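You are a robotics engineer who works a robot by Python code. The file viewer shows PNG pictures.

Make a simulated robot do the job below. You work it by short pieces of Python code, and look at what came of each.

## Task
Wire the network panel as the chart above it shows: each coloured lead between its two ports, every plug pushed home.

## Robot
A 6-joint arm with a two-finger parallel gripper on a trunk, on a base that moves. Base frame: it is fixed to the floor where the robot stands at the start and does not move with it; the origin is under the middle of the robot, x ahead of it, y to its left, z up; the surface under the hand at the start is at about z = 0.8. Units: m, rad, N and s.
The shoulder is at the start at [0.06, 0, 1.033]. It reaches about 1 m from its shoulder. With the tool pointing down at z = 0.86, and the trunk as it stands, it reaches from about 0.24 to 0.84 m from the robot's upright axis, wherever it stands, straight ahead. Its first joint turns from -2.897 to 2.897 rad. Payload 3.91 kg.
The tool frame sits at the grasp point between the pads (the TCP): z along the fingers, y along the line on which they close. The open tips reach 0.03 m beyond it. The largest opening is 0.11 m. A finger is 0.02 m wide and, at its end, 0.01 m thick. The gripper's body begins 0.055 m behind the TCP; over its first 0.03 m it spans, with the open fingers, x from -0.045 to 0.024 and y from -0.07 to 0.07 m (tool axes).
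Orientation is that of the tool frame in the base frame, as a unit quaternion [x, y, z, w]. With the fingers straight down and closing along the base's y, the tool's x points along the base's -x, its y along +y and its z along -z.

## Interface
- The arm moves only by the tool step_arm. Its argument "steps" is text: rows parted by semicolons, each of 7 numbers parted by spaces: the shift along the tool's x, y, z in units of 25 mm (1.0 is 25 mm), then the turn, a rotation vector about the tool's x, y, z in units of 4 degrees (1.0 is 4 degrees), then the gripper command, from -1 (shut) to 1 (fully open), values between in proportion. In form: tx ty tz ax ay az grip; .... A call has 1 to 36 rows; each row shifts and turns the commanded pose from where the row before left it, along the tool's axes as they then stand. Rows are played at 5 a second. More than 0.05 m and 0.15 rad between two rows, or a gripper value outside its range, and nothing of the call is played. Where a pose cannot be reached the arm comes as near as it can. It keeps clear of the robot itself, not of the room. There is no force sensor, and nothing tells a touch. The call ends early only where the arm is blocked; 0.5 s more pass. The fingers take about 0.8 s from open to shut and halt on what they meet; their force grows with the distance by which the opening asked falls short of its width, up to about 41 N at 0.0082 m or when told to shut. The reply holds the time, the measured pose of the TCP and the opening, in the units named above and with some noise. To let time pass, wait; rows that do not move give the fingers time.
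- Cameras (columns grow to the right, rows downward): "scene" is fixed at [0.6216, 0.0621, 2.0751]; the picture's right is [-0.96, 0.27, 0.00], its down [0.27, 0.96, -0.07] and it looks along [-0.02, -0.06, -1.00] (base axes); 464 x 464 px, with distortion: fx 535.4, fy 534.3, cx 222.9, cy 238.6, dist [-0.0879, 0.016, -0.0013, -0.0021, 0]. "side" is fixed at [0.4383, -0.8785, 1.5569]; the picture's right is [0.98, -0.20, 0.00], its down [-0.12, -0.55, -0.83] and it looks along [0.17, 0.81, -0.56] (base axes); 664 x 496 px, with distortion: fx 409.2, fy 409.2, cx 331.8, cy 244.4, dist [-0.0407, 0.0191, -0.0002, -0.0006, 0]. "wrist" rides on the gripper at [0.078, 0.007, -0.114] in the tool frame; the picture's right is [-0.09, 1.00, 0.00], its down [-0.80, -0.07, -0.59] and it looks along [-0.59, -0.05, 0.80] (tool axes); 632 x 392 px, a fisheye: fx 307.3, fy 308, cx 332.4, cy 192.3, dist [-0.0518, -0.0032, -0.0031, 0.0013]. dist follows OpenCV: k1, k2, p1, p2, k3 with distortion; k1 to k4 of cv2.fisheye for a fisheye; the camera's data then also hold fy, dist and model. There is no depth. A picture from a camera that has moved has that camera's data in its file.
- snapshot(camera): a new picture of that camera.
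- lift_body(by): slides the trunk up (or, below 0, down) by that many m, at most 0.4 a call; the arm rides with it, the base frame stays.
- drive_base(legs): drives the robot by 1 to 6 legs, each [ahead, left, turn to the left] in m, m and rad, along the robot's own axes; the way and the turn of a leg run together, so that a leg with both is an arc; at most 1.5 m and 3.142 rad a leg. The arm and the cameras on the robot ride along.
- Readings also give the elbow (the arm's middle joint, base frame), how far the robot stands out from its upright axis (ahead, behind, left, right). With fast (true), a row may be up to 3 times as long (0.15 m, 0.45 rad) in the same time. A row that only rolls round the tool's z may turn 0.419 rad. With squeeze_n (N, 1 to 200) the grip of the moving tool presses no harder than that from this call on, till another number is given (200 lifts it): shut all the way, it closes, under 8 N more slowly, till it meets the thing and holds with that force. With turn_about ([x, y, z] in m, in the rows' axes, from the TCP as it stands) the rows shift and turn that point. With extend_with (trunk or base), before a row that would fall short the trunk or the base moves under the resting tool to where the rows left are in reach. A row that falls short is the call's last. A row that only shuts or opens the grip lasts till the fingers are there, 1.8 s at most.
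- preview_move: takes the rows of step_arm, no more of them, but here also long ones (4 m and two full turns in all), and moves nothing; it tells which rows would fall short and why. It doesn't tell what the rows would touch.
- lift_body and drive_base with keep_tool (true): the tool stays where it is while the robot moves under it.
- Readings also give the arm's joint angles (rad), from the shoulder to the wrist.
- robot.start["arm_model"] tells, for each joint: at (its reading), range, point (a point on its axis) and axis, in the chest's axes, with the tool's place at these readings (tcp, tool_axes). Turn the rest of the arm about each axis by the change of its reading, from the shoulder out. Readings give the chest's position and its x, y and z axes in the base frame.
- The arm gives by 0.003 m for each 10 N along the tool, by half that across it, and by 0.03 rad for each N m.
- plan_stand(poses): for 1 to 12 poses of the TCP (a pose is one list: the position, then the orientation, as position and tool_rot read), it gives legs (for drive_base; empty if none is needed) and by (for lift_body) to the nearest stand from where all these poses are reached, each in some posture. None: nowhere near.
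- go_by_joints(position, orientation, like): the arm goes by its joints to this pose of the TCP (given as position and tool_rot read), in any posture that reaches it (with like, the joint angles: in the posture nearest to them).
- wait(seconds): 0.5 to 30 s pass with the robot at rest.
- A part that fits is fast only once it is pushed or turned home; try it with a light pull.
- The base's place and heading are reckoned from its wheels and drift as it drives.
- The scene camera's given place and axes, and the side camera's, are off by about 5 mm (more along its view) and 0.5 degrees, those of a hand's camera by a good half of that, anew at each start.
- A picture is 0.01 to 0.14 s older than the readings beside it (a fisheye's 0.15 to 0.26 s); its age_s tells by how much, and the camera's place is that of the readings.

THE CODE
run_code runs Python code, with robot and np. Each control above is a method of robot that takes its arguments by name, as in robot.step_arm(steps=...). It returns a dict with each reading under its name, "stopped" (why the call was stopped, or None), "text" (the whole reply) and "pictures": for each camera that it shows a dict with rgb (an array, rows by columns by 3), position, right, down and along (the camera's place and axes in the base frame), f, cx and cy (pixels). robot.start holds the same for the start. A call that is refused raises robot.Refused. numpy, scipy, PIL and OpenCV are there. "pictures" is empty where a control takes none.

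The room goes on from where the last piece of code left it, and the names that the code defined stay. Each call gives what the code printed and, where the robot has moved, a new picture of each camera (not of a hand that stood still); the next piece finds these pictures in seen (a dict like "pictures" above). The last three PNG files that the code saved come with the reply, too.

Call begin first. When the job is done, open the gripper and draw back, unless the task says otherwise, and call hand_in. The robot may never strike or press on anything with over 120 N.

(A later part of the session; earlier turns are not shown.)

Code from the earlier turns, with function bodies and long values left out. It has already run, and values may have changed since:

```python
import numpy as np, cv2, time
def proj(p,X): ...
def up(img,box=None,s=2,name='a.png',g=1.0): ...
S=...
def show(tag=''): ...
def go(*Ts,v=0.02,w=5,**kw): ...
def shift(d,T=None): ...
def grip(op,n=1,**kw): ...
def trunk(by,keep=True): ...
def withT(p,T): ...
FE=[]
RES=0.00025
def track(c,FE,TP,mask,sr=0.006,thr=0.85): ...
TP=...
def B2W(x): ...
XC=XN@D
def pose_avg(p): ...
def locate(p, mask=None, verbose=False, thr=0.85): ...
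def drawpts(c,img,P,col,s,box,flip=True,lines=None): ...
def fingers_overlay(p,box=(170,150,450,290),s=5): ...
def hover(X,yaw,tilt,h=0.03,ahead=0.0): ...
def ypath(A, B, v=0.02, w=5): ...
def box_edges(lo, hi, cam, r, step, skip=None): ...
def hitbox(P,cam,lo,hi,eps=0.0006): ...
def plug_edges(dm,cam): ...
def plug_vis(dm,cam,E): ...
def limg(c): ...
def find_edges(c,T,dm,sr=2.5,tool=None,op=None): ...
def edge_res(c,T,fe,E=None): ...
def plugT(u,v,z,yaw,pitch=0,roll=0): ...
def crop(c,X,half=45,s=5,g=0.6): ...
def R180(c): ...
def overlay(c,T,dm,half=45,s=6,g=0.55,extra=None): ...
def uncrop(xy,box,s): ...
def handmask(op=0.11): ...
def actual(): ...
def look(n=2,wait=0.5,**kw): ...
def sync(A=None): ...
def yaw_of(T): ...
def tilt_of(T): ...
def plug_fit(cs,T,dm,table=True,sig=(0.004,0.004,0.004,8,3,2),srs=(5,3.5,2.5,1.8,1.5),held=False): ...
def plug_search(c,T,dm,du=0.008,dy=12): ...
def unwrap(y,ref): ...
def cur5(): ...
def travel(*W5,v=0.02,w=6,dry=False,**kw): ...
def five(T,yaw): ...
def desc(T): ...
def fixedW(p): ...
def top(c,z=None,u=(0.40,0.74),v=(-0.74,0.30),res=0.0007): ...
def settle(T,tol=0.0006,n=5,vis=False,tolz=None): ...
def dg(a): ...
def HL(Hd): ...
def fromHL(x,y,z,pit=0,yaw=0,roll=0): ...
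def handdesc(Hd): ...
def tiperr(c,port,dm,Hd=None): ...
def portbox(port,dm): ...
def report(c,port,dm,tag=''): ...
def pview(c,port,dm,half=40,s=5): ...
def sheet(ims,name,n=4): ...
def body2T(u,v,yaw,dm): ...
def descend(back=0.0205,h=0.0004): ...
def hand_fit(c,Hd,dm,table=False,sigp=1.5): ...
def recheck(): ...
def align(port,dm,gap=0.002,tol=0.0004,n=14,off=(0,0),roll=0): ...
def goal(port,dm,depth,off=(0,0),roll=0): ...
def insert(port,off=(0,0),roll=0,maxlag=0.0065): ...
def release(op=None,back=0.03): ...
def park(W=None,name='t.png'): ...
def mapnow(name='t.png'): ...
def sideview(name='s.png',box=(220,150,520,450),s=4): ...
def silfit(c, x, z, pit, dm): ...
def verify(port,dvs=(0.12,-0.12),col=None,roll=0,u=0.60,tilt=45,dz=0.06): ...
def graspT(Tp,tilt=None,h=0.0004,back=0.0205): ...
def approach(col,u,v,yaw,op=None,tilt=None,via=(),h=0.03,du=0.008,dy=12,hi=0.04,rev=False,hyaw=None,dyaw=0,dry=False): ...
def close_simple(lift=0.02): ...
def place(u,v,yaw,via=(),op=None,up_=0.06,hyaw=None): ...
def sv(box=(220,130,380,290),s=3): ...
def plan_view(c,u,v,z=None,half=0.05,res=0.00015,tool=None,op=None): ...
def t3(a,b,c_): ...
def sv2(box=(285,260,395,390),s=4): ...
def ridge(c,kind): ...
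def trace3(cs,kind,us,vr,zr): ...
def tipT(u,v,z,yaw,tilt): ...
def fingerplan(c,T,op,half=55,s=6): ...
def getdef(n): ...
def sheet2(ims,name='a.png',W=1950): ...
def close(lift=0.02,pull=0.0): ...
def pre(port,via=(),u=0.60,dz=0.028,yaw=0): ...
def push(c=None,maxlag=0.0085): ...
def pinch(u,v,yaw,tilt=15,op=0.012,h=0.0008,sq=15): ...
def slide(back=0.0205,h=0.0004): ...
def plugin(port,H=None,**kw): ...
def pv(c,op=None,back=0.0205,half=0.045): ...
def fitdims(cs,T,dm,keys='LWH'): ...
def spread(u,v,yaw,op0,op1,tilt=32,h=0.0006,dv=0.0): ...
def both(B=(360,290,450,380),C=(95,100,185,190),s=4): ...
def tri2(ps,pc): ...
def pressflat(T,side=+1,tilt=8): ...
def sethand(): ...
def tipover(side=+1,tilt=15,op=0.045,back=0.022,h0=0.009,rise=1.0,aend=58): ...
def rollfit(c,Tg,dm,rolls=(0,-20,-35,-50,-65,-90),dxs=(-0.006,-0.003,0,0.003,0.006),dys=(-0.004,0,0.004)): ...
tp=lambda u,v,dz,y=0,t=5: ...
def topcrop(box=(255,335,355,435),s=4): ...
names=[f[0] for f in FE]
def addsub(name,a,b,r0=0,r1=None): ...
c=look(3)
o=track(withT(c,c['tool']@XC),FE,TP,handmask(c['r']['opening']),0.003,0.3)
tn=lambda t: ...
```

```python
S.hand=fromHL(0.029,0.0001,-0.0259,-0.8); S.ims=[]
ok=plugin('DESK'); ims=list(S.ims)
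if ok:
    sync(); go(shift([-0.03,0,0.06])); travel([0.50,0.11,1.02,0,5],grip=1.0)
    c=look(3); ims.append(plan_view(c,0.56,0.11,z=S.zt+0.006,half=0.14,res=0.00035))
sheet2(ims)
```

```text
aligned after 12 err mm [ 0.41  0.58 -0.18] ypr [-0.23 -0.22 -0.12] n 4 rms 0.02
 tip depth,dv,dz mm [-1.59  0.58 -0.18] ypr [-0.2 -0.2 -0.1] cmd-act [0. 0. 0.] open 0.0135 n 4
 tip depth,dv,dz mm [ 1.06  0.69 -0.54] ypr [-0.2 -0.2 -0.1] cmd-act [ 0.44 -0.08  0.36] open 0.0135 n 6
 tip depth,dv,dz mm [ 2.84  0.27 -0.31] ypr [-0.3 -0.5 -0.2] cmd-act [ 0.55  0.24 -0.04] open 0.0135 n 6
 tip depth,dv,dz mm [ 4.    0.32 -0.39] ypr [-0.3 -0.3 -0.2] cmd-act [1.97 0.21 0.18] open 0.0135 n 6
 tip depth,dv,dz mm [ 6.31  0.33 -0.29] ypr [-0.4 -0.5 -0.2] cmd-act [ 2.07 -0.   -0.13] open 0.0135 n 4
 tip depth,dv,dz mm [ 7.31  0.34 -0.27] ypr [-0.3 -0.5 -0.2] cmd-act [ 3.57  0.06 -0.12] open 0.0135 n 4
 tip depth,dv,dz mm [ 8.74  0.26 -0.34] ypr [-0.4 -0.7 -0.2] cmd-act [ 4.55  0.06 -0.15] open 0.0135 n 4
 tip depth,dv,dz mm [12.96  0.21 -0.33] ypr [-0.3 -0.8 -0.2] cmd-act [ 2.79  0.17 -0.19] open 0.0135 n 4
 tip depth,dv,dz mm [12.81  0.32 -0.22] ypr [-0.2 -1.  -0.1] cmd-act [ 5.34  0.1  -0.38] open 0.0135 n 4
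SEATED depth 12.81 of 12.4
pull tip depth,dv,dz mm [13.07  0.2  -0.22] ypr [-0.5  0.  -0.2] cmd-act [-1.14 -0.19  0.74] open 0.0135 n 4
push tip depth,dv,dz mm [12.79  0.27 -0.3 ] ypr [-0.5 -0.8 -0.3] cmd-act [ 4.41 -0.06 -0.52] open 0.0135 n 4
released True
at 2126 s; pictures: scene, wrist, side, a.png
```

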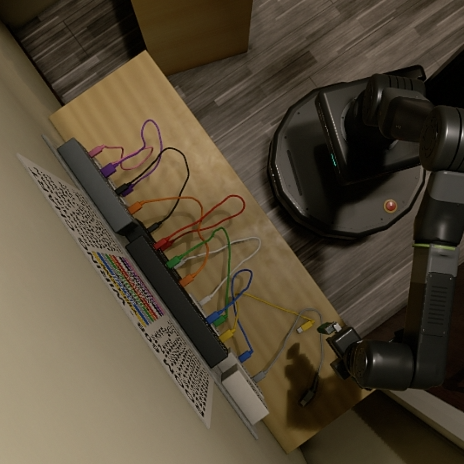

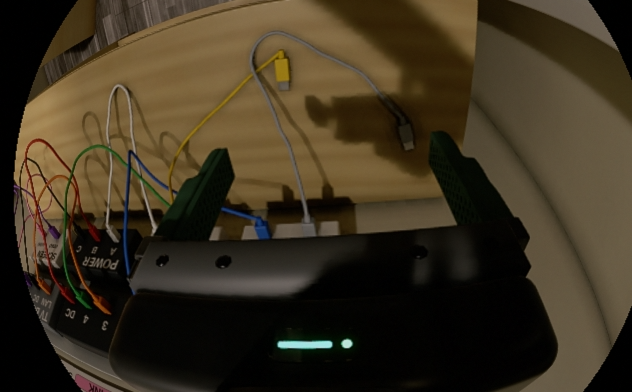

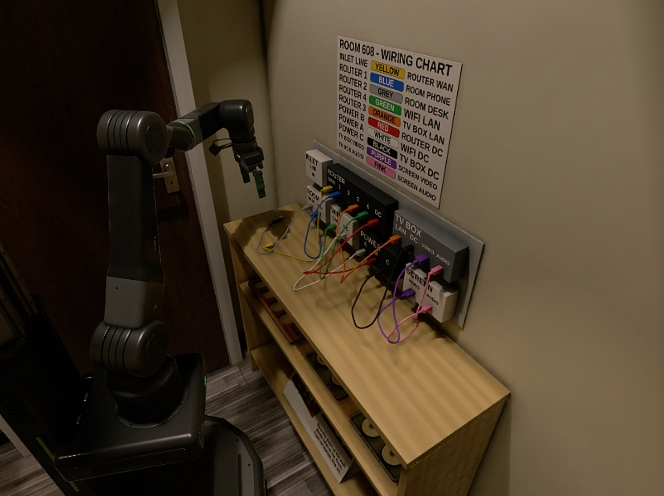

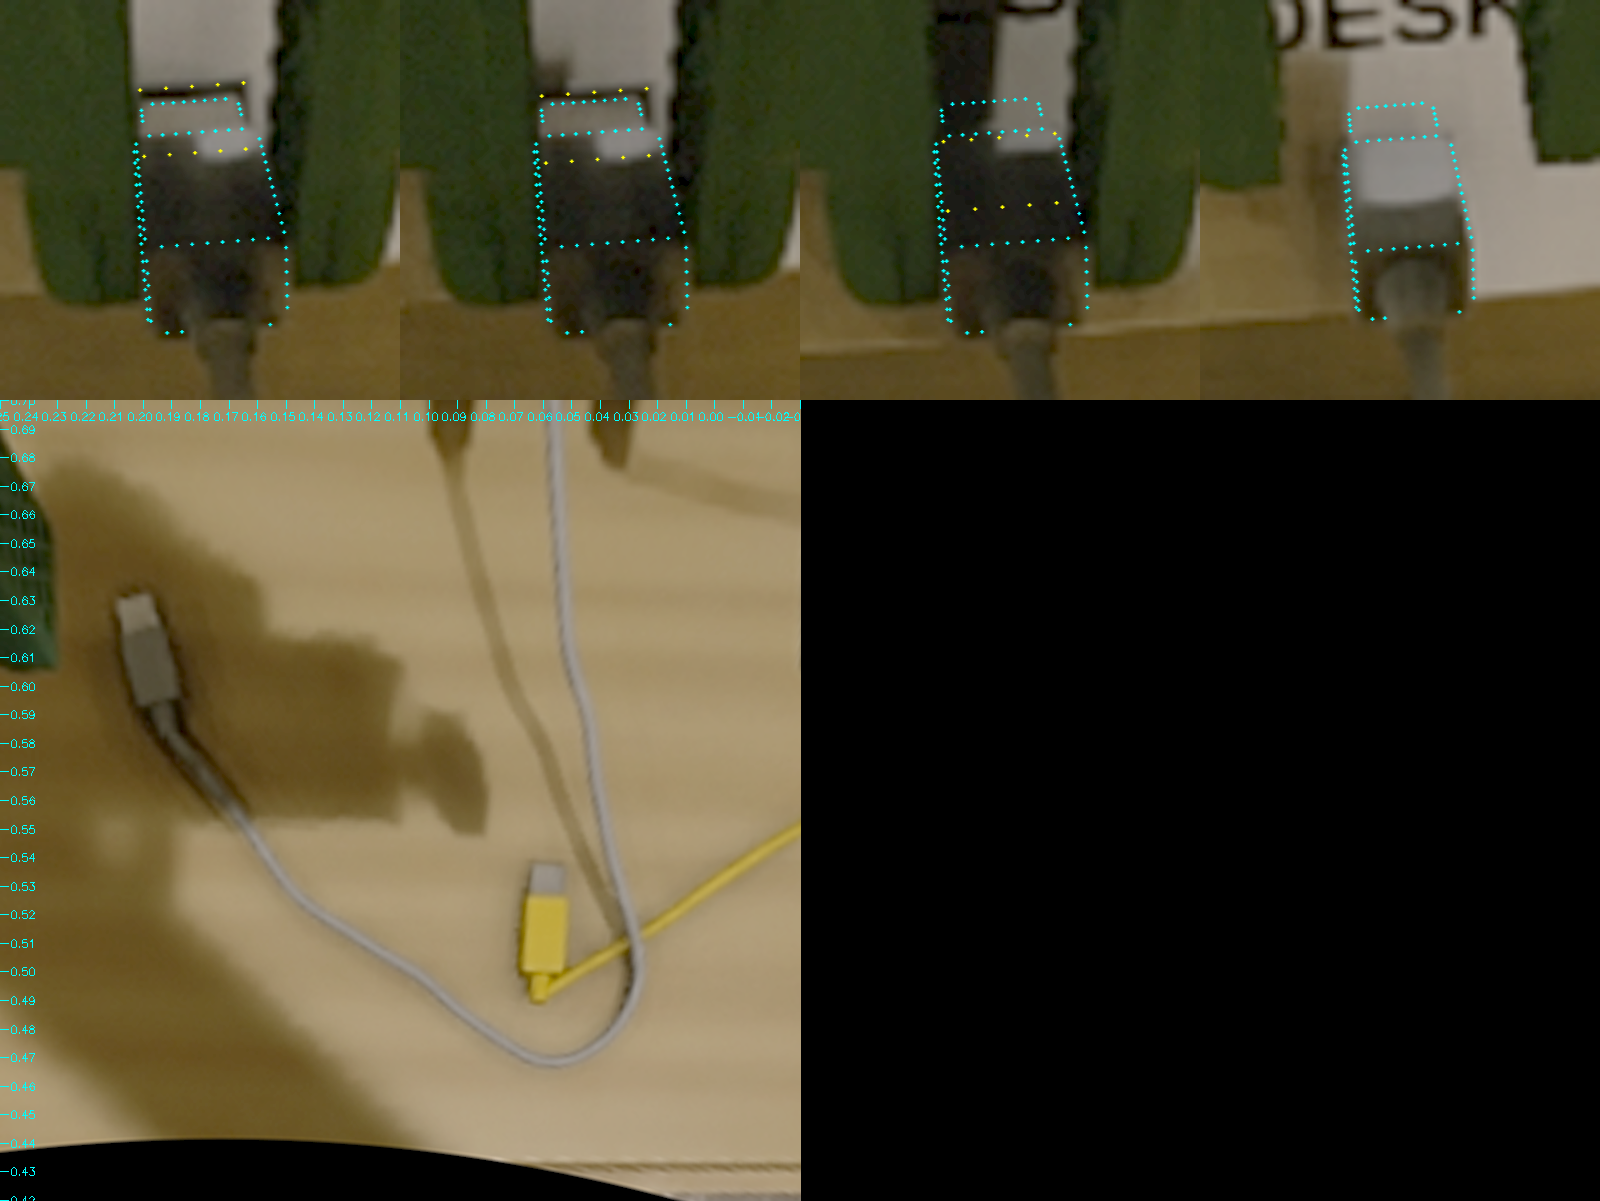

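```python
c=approach('yellow',0.513,0.0595,1,op=0.020,du=0.006,dy=8,hi=0.03)
sheet2([pv(c),S.ims[0],fingerplan(c,graspT(S.Tp,S.tilt),S.op,half=45,s=5)])
```

```text
found [0.525  0.0601 0.8068] ypr [-4.6  0.   2.2] q 40
at 2129 s; pictures: scene, wrist, side, a.png
```

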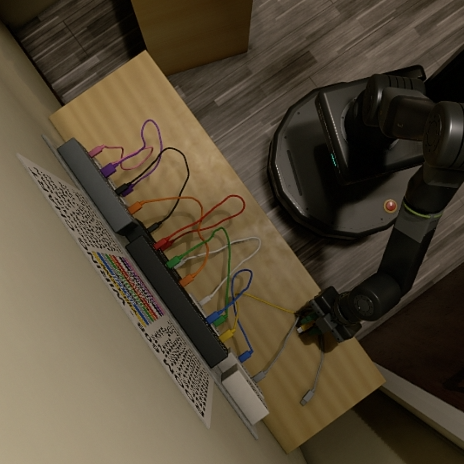

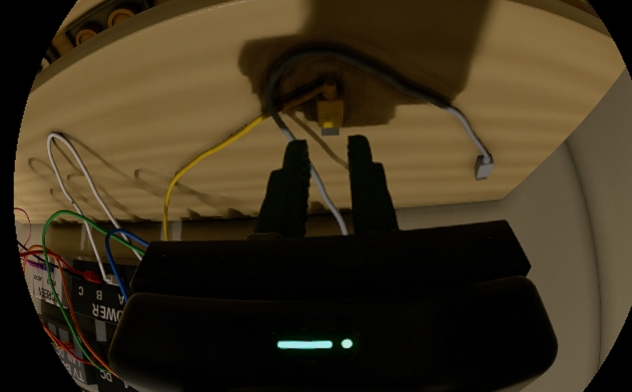

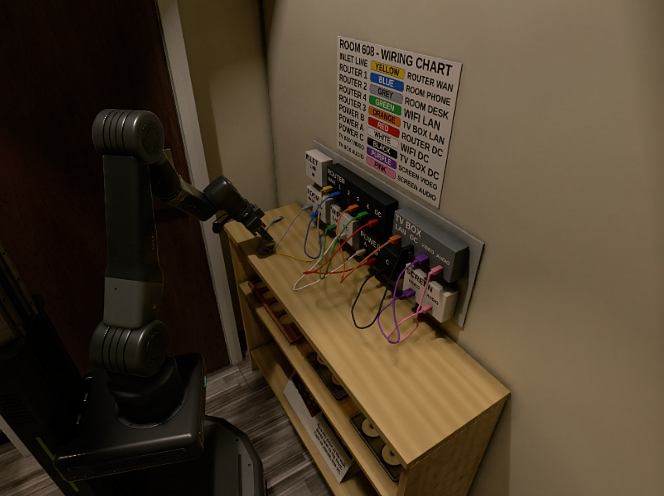

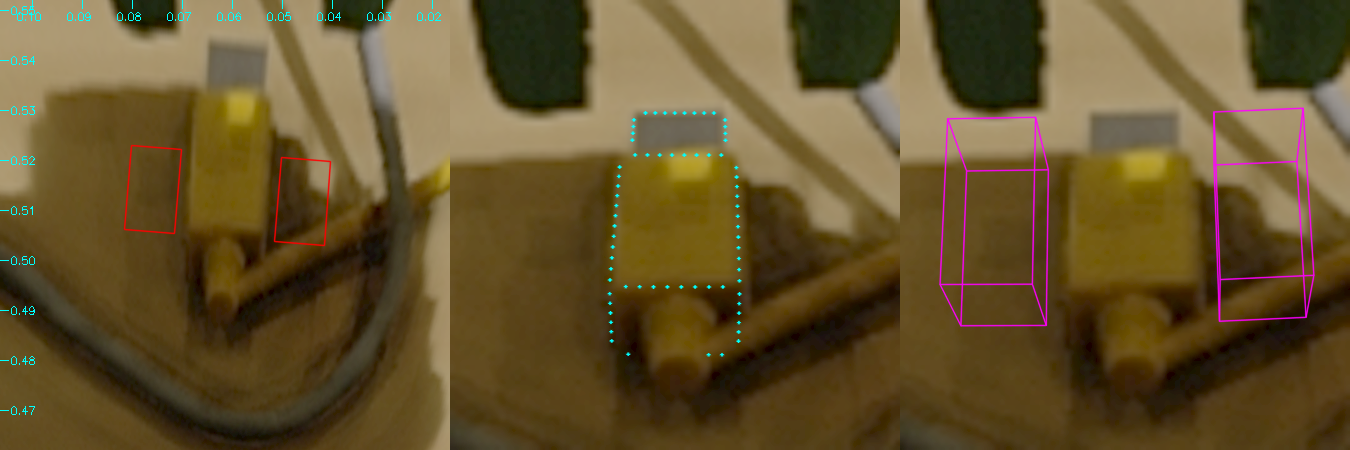

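```python
import inspect
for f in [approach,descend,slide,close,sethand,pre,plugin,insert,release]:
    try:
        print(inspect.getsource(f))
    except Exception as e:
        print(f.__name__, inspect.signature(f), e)
show()
```

```text
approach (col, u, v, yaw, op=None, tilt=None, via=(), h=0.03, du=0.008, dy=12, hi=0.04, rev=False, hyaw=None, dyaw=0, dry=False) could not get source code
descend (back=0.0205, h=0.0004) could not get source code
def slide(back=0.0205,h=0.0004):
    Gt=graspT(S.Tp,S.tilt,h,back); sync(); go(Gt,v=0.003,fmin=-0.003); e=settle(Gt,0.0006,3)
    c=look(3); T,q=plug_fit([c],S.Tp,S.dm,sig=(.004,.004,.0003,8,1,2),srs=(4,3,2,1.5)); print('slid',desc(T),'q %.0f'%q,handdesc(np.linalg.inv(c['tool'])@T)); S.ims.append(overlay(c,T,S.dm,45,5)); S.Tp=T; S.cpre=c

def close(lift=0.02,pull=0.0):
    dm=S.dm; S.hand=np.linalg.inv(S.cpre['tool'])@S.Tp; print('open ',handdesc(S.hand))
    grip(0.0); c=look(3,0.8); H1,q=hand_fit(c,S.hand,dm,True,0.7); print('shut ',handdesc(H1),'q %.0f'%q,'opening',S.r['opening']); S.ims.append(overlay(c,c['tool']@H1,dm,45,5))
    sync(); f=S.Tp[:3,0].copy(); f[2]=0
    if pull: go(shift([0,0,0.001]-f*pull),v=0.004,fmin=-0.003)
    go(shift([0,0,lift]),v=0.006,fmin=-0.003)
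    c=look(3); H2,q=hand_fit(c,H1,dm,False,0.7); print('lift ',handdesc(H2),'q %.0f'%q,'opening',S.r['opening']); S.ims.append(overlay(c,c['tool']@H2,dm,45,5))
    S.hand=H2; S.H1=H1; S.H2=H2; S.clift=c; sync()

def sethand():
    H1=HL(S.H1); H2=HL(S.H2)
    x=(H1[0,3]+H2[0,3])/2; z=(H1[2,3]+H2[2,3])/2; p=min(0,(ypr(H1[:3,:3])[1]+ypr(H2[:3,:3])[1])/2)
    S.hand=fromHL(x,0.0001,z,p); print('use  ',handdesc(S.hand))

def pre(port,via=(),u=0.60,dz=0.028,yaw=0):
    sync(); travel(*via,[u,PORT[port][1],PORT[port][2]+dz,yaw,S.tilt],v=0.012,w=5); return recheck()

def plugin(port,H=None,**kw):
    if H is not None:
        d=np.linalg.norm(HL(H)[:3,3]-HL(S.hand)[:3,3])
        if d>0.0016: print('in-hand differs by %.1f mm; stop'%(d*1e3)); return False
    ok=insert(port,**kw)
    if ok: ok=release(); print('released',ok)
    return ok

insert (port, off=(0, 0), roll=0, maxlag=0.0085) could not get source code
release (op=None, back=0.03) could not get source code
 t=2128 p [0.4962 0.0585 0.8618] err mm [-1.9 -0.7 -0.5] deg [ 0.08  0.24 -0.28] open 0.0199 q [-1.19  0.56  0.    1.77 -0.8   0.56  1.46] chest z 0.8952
at 2129 s; pictures: none, as the robot has not moved
```

```python
c=look(3)
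print(type(c), c.keys())
print(desc(S.Tp), S.tilt)
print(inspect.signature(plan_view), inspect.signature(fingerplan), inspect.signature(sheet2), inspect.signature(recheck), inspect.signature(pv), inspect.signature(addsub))
from PIL import Image
Image.fromarray(np.clip(c['rgb'],0,255).astype(np.uint8)).resize((1264,784),Image.LANCZOS).save('w.png')
```

```text
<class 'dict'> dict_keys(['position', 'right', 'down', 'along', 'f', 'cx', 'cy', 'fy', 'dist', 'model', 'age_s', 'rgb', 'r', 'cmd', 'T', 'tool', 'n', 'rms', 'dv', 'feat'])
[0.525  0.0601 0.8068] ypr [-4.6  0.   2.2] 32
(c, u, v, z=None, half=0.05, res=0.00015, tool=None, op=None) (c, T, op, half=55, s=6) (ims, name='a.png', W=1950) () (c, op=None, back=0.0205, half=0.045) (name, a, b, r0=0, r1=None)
at 2129 s; pictures: scene, wrist, side, w.png
```

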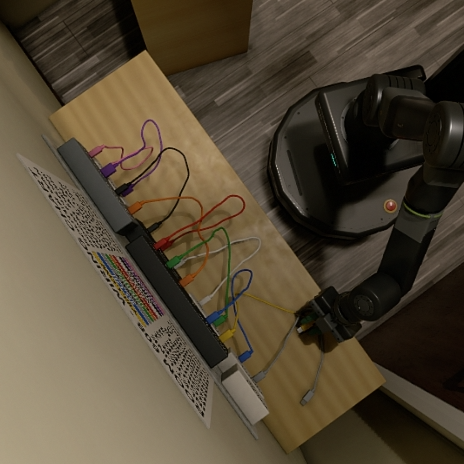

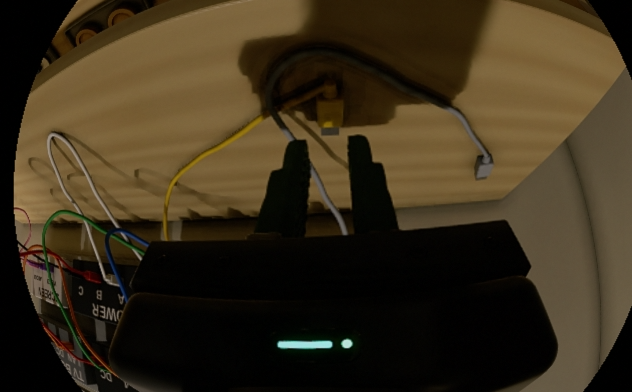

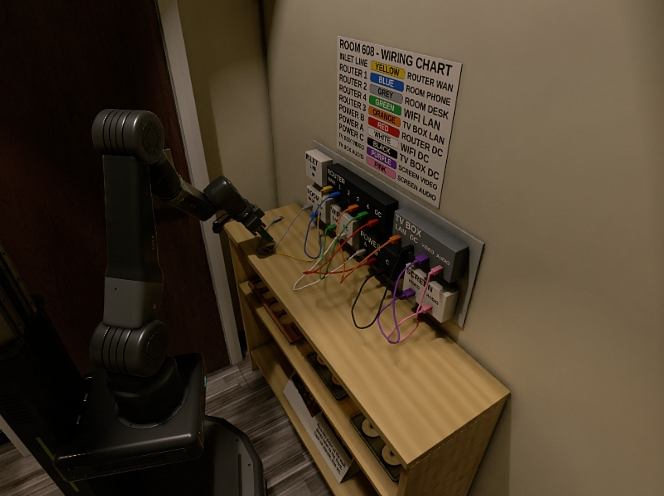

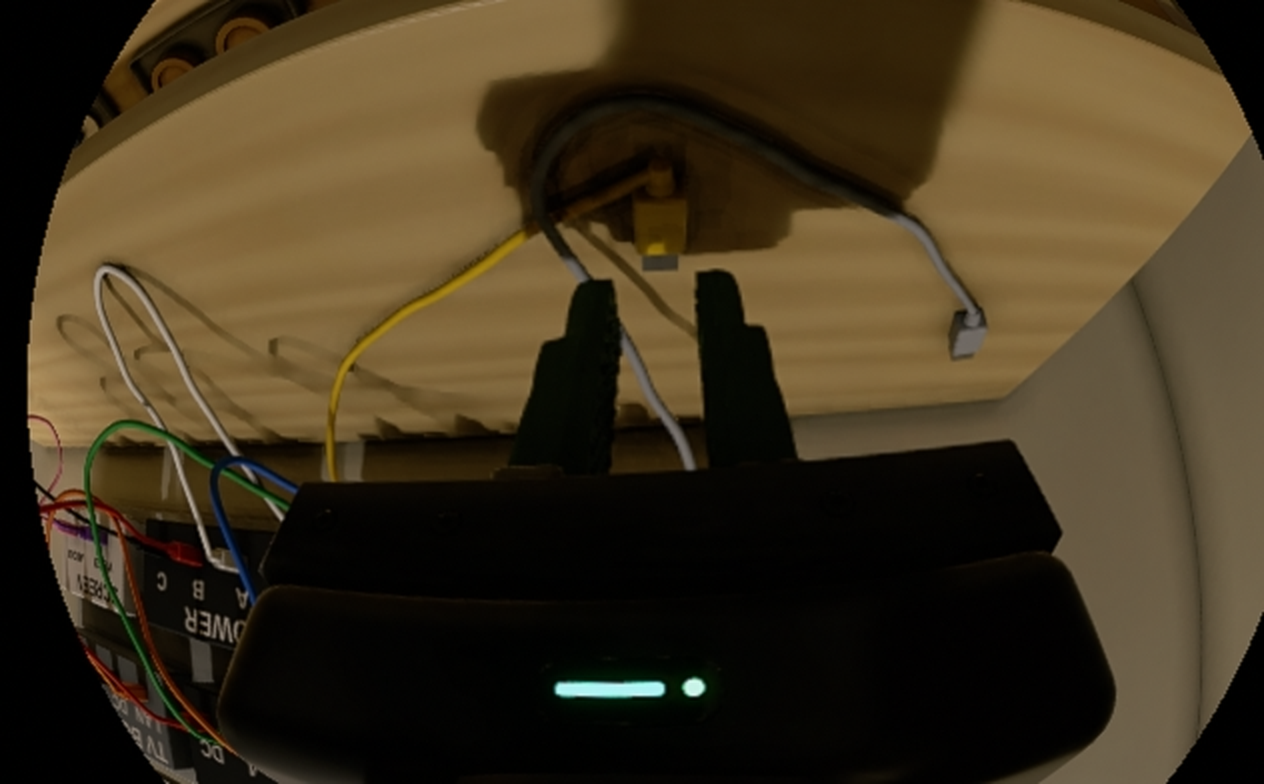

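```python
ims=[pv(c,back=0.012),pv(c,back=0.0205)]
print([type(i) for i in ims])
sheet2(ims)
```

```text
[<class 'numpy.ndarray'>, <class 'numpy.ndarray'>]
at 2129 s; pictures: a.png
```

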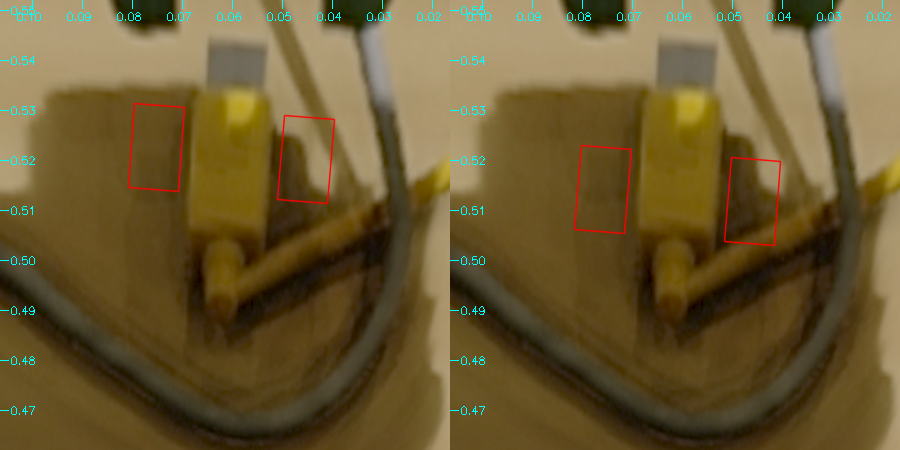

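```python
S.ims=[]
descend(back=0.012)
sheet2(S.ims+[pv(S.cpre,back=0.012)])
```

```text
low [0.5248 0.0602 0.8071] ypr [-3.5  0.1  3.8] q 64
at grasp, err mm [-0.32 -1.27  0.13]
pre [0.5228 0.0604 0.8069] ypr [-3.1 -0.1  3.5] q 50
at 2134 s; pictures: scene, wrist, side, a.png
```

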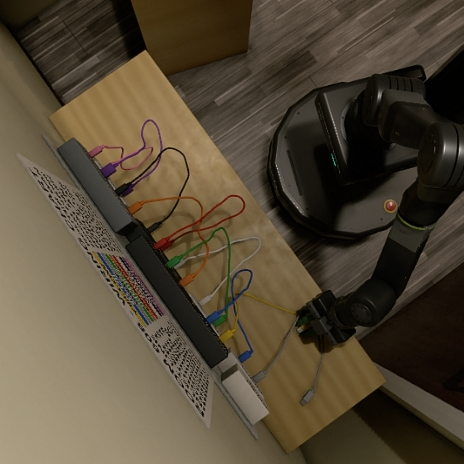

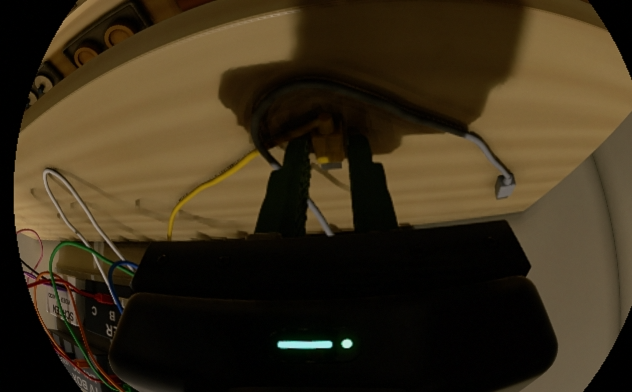

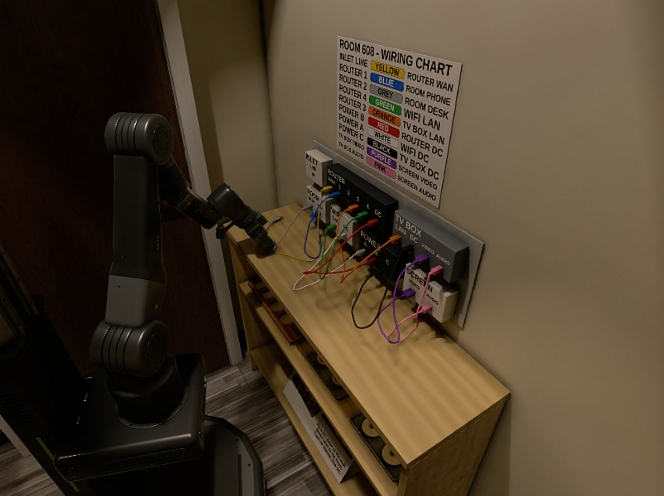

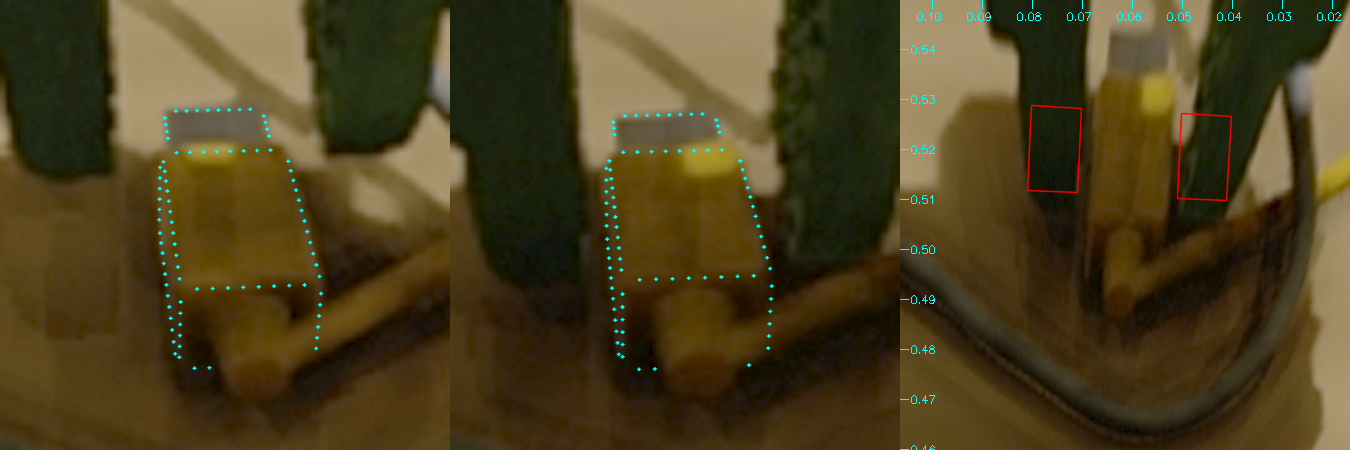

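```python
S.ims=[]
print(handdesc(np.linalg.inv(S.cpre['tool'])@S.Tp))
slide(0.021)
sheet2(S.ims+[pv(S.cpre,back=0.021)])
```

```text
[ 0.0174  0.0011 -0.0254] ypr [ 0.6 -0.3  3.5]
slid [0.5247 0.0607 0.8071] ypr [-5.6  0.   5. ] q 23 [ 0.0305 -0.0004 -0.0262] ypr [-2.4 -0.2  5.1]
at 2137 s; pictures: scene, wrist, side, a.png
```

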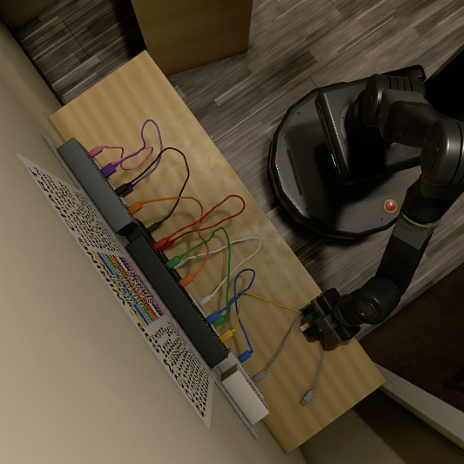

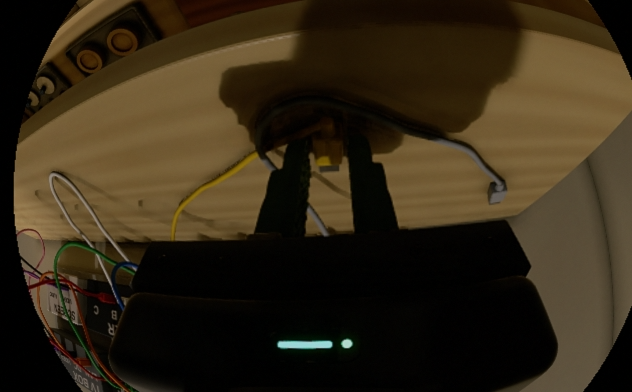

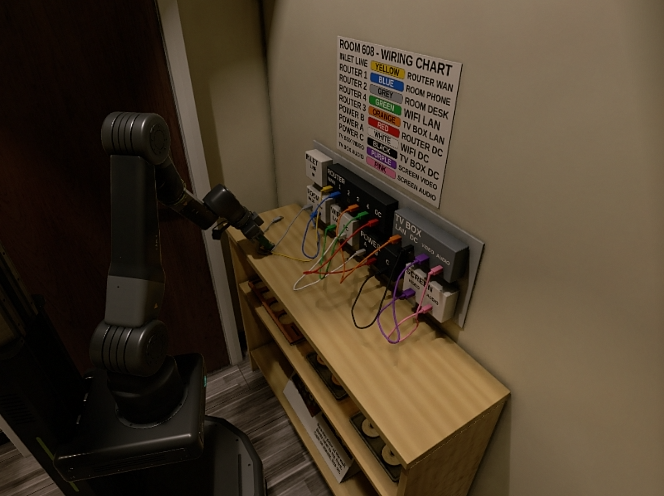

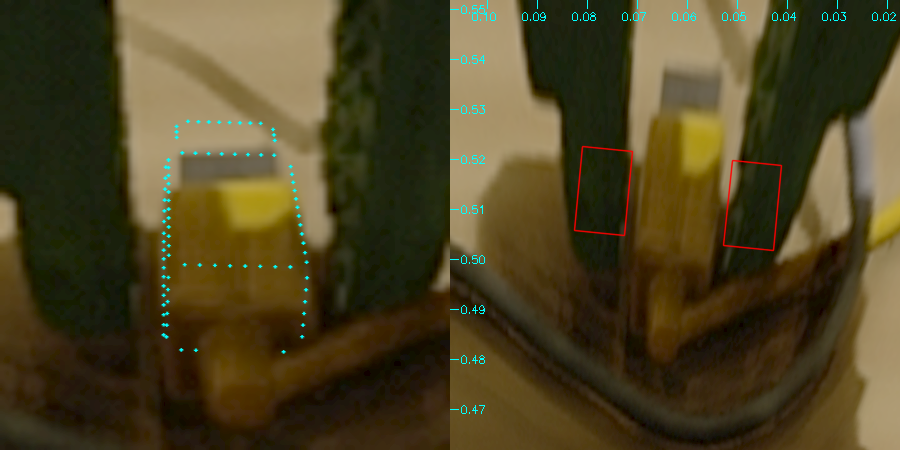

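```python
c=look(3)
T_=S.Tp.copy(); T_[0,3]-=0.008; T_[1,3]+=0.001
T,q=plug_fit([c],T_,S.dm,sig=(.004,.004,.0003,8,1,2),srs=(4,3,2,1.5)); print(desc(T),q,handdesc(np.linalg.inv(c['tool'])@T))
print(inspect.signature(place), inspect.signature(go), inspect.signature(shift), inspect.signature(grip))
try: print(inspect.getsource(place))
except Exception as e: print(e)
sheet2([overlay(c,T,S.dm,45,5), plan_view(c,0.54,0.06,half=0.12,res=0.0003)])
```

```text
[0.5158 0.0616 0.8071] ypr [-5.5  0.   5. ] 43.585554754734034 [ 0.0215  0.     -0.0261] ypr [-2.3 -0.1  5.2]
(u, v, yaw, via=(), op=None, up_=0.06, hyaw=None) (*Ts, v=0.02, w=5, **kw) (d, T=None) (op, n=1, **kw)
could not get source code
at 2138 s; pictures: scene, wrist, side, a.png
```

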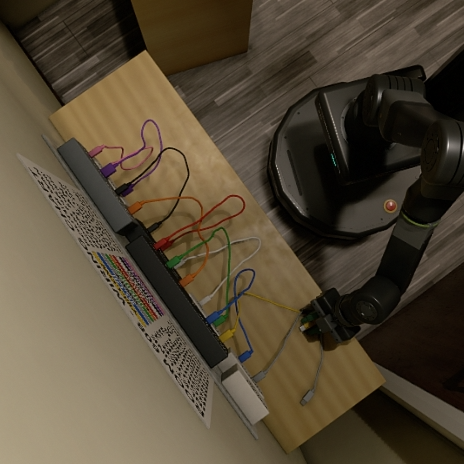

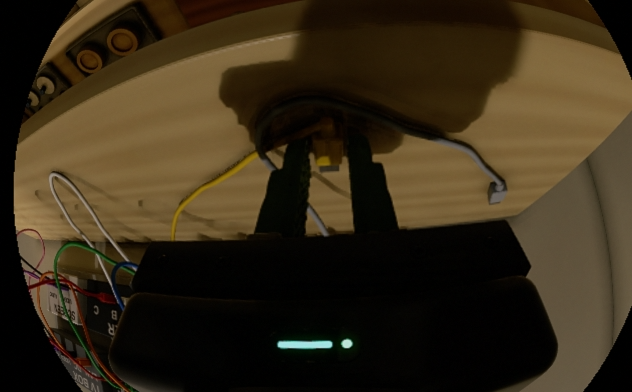

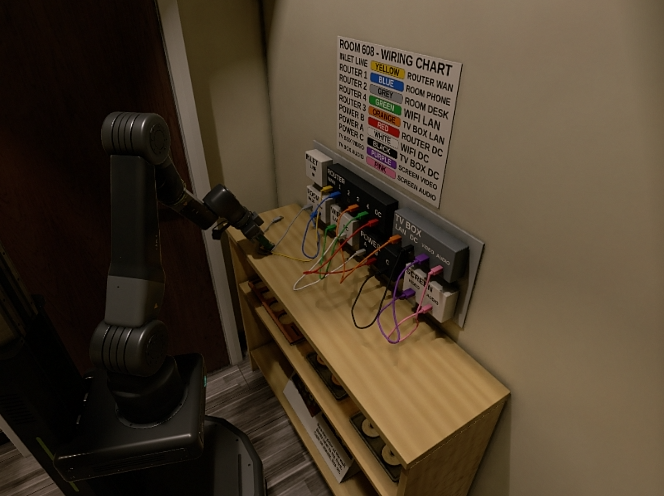

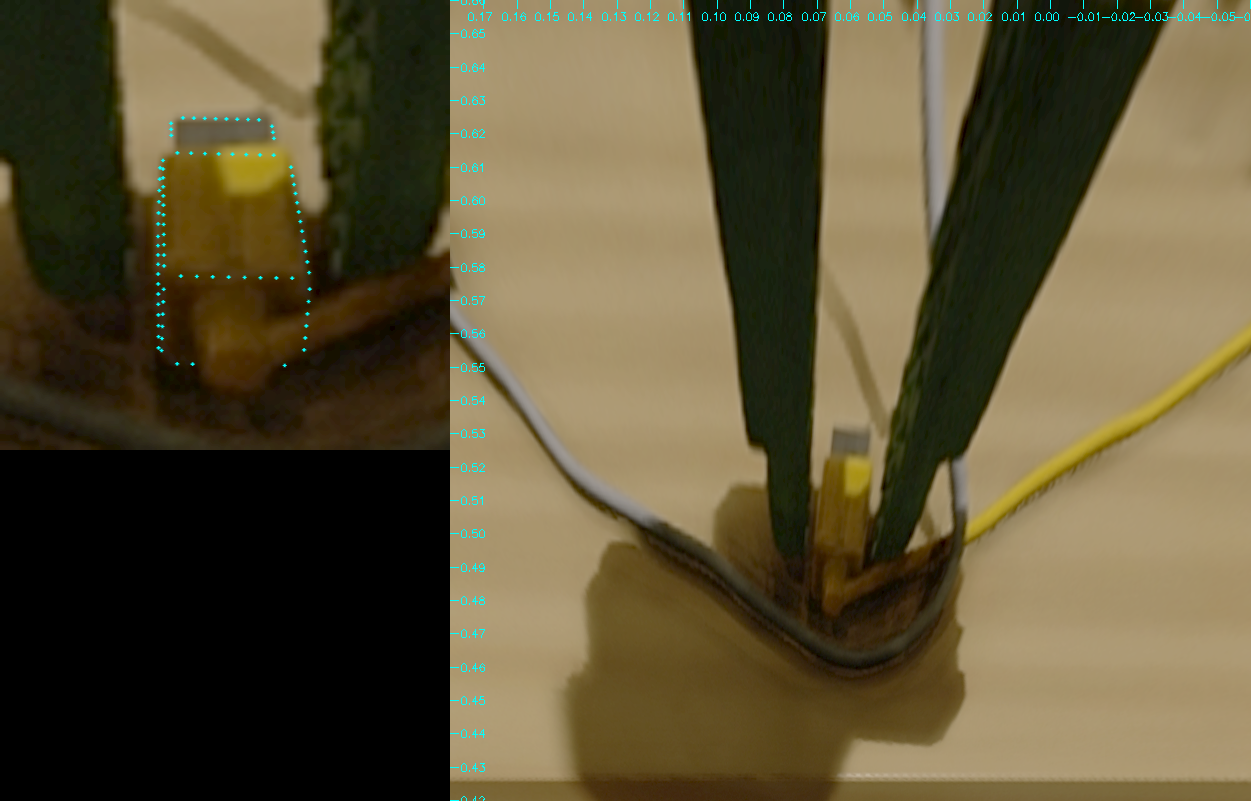

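```python
S.Tp=T; S.cpre=c; S.ims=[]
close(lift=0.002)
sync(); go(shift([0.035,0.010,0]),v=0.005,fmin=-0.003)
c=look(3)
sheet2(S.ims+[plan_view(c,0.54,0.06,half=0.09,res=0.0003)])
show()
```

```text
open  [ 0.0215  0.     -0.0261] ypr [-2.3 -0.1  5.2]
shut  [ 0.0233  0.0001 -0.0261] ypr [ 0.  -0.1  0. ] q 36 opening 0.0135
lift  [ 0.0232  0.0001 -0.026 ] ypr [ 0.  -0.8  0. ] q 35 opening 0.0135
 t=2143 p [0.5305 0.0745 0.8358] err mm [1.3 1.3 1.3] deg [-0.02 -0.02  0.  ] open 0.0135 q [-1.17  0.67  0.    1.67 -0.84  0.58  1.54] chest z 0.8944
at 2143 s; pictures: scene, wrist, side, a.png
```

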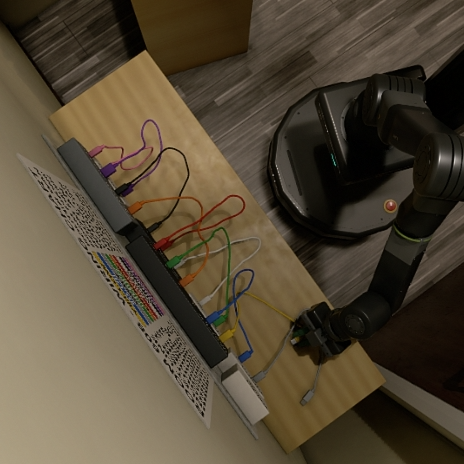

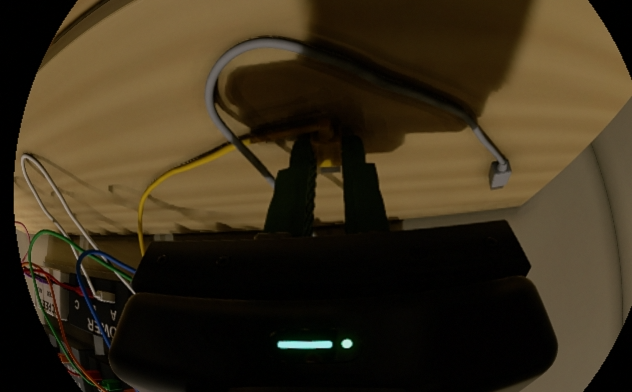

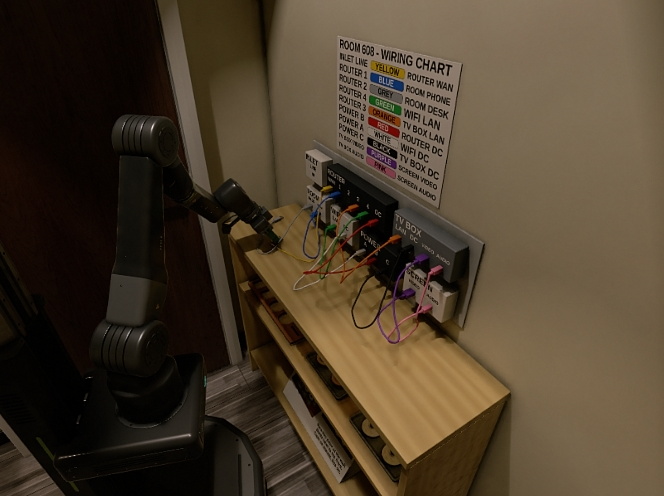

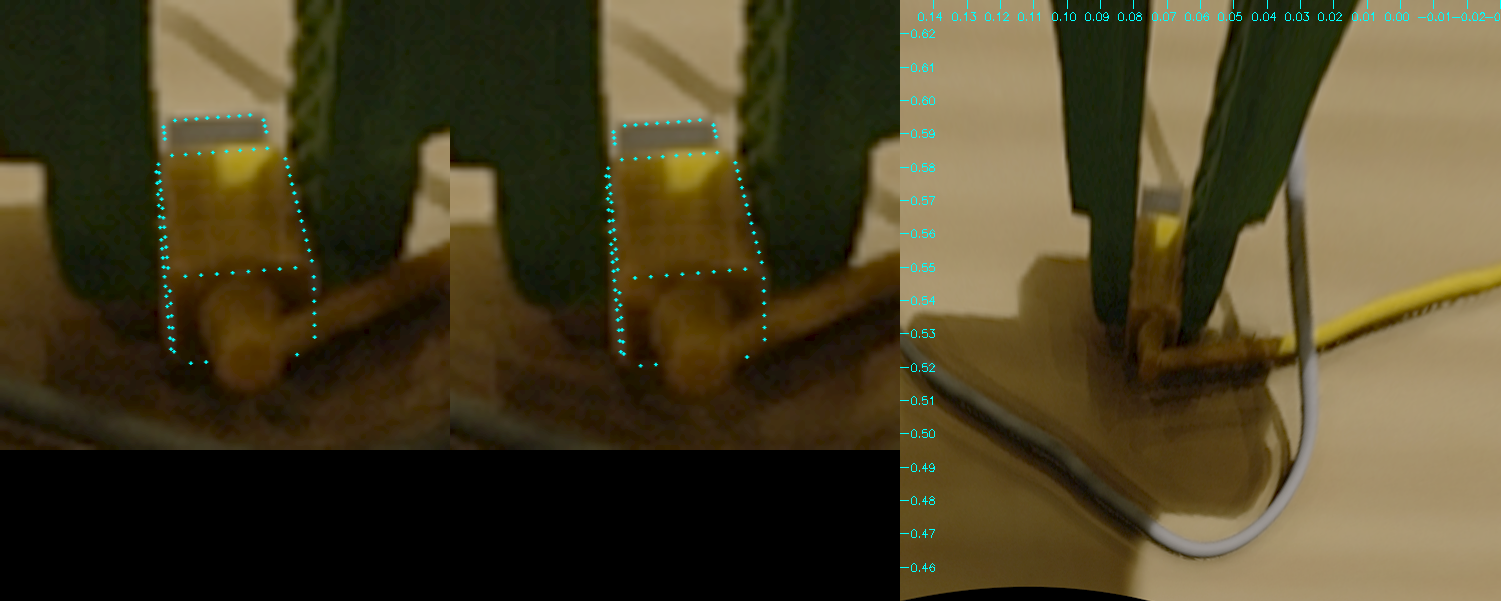

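```python
S.ims=[]
sync(); go(shift([0.012,0.003,0]),v=0.005,fmin=-0.003)
sync(); Tp_=S.r and None
c=look(2); Tp_=c['tool']@S.hand; print(desc(Tp_))
dz=0.8071-Tp_[2,3]; print(dz)
sync(); go(shift([0,0,dz]),v=0.003,fmin=-0.003)
grip(0.019); c=look(3,0.8)
T,q=plug_fit([c],c['tool']@S.hand,S.dm,sig=(.004,.004,.0003,8,1,2),srs=(4,3,2,1.5)); print(desc(T),q,handdesc(np.linalg.inv(c['tool'])@T))
S.Tp=T; S.cpre=c
sheet2([overlay(c,T,S.dm,45,5),pv(c,back=0.021)])
```

```text
[0.5632 0.0763 0.8083] ypr [-3.2 -0.7 -0.1]
-0.0011546899122721888
[0.5619 0.0753 0.807 ] ypr [-8.2 -1.2 -3.8] 33.05858977027238 [ 0.0219 -0.0005 -0.0264] ypr [-4.9 -1.3 -3.6]
at 2147 s; pictures: scene, wrist, side, a.png
```

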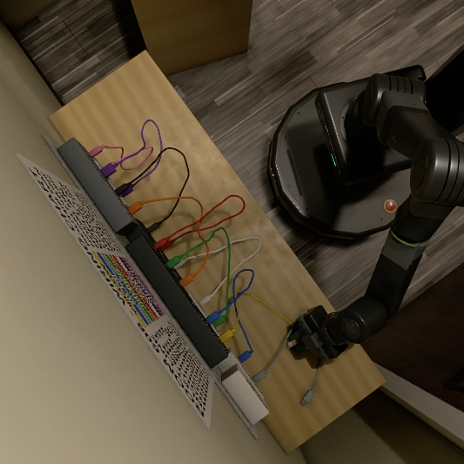

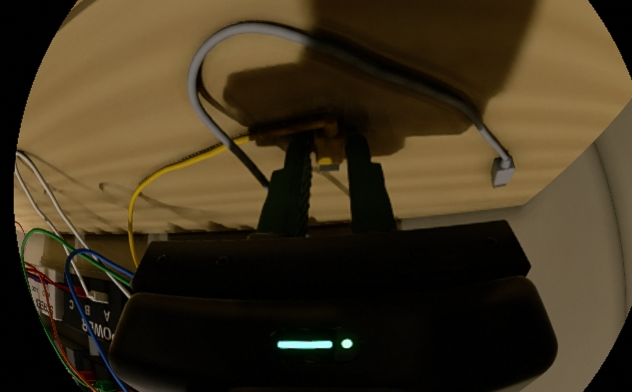

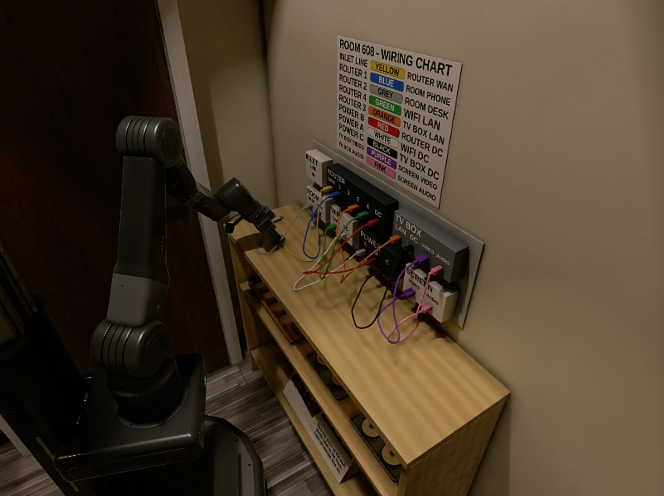

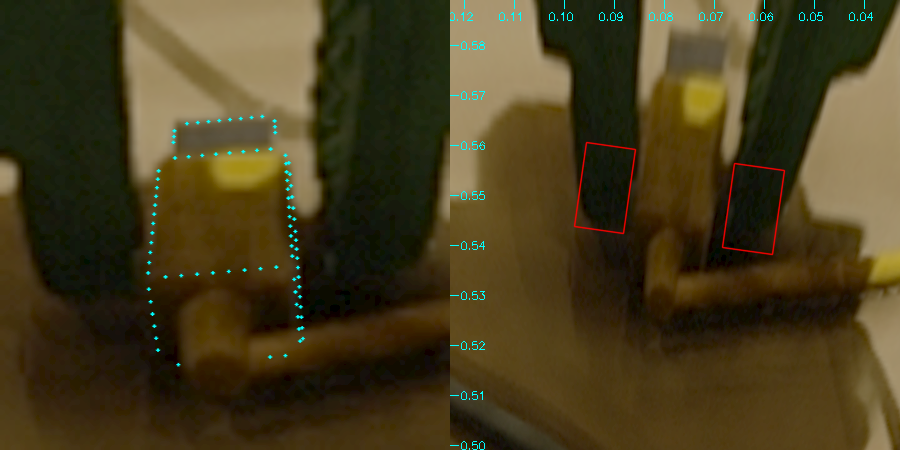

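```python
S.ims=[]
S.Tp[:3,:3]=(c['tool']@fromHL(0.022,0,-0.026,0))[:3,:3]
print(desc(S.Tp))
slide(0.0205)
sheet2(S.ims+[pv(S.cpre,back=0.0205)])
```

```text
[0.5619 0.0753 0.807 ] ypr [-3.2  0.  -0.2]
slid [0.561  0.0734 0.8067] ypr [-8.7  0.  -1.3] q 34 [ 0.0272 -0.0012 -0.025 ] ypr [-5.3  0.2 -1. ]
at 2149 s; pictures: scene, wrist, side, a.png
```

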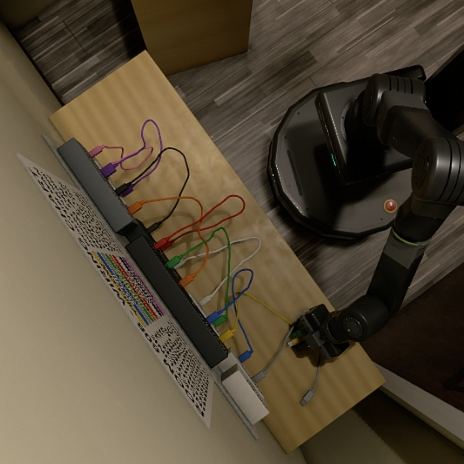

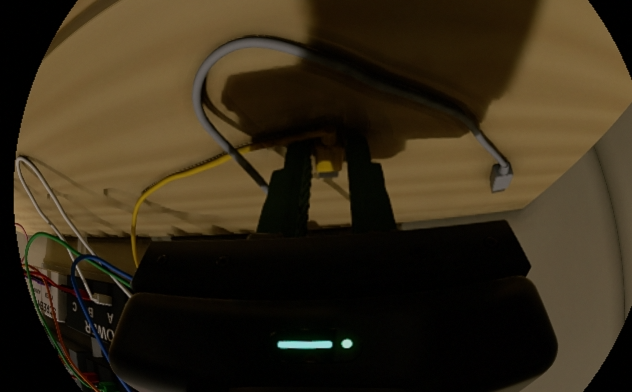

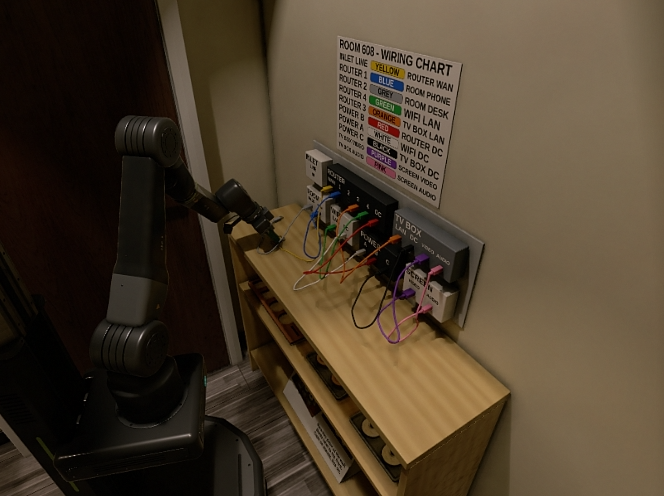

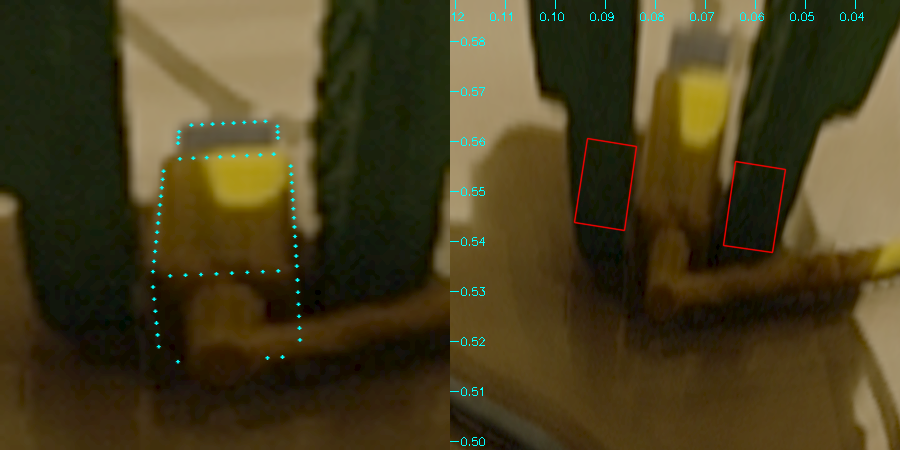

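```python
S.ims=[]
close()
sethand()
sheet2(S.ims)
```

```text
open  [ 0.0272 -0.0012 -0.025 ] ypr [-5.3  0.2 -1. ]
shut  [ 0.0283  0.0001 -0.0249] ypr [-0.   0.2  0. ] q 39 opening 0.0135
lift  [ 0.0282  0.0001 -0.0245] ypr [-0.  -0.7  0. ] q 41 opening 0.0135
use   [ 0.0282  0.0001 -0.0247] ypr [ 0.  -0.2  0. ]
at 2153 s; pictures: scene, wrist, side, a.png
```

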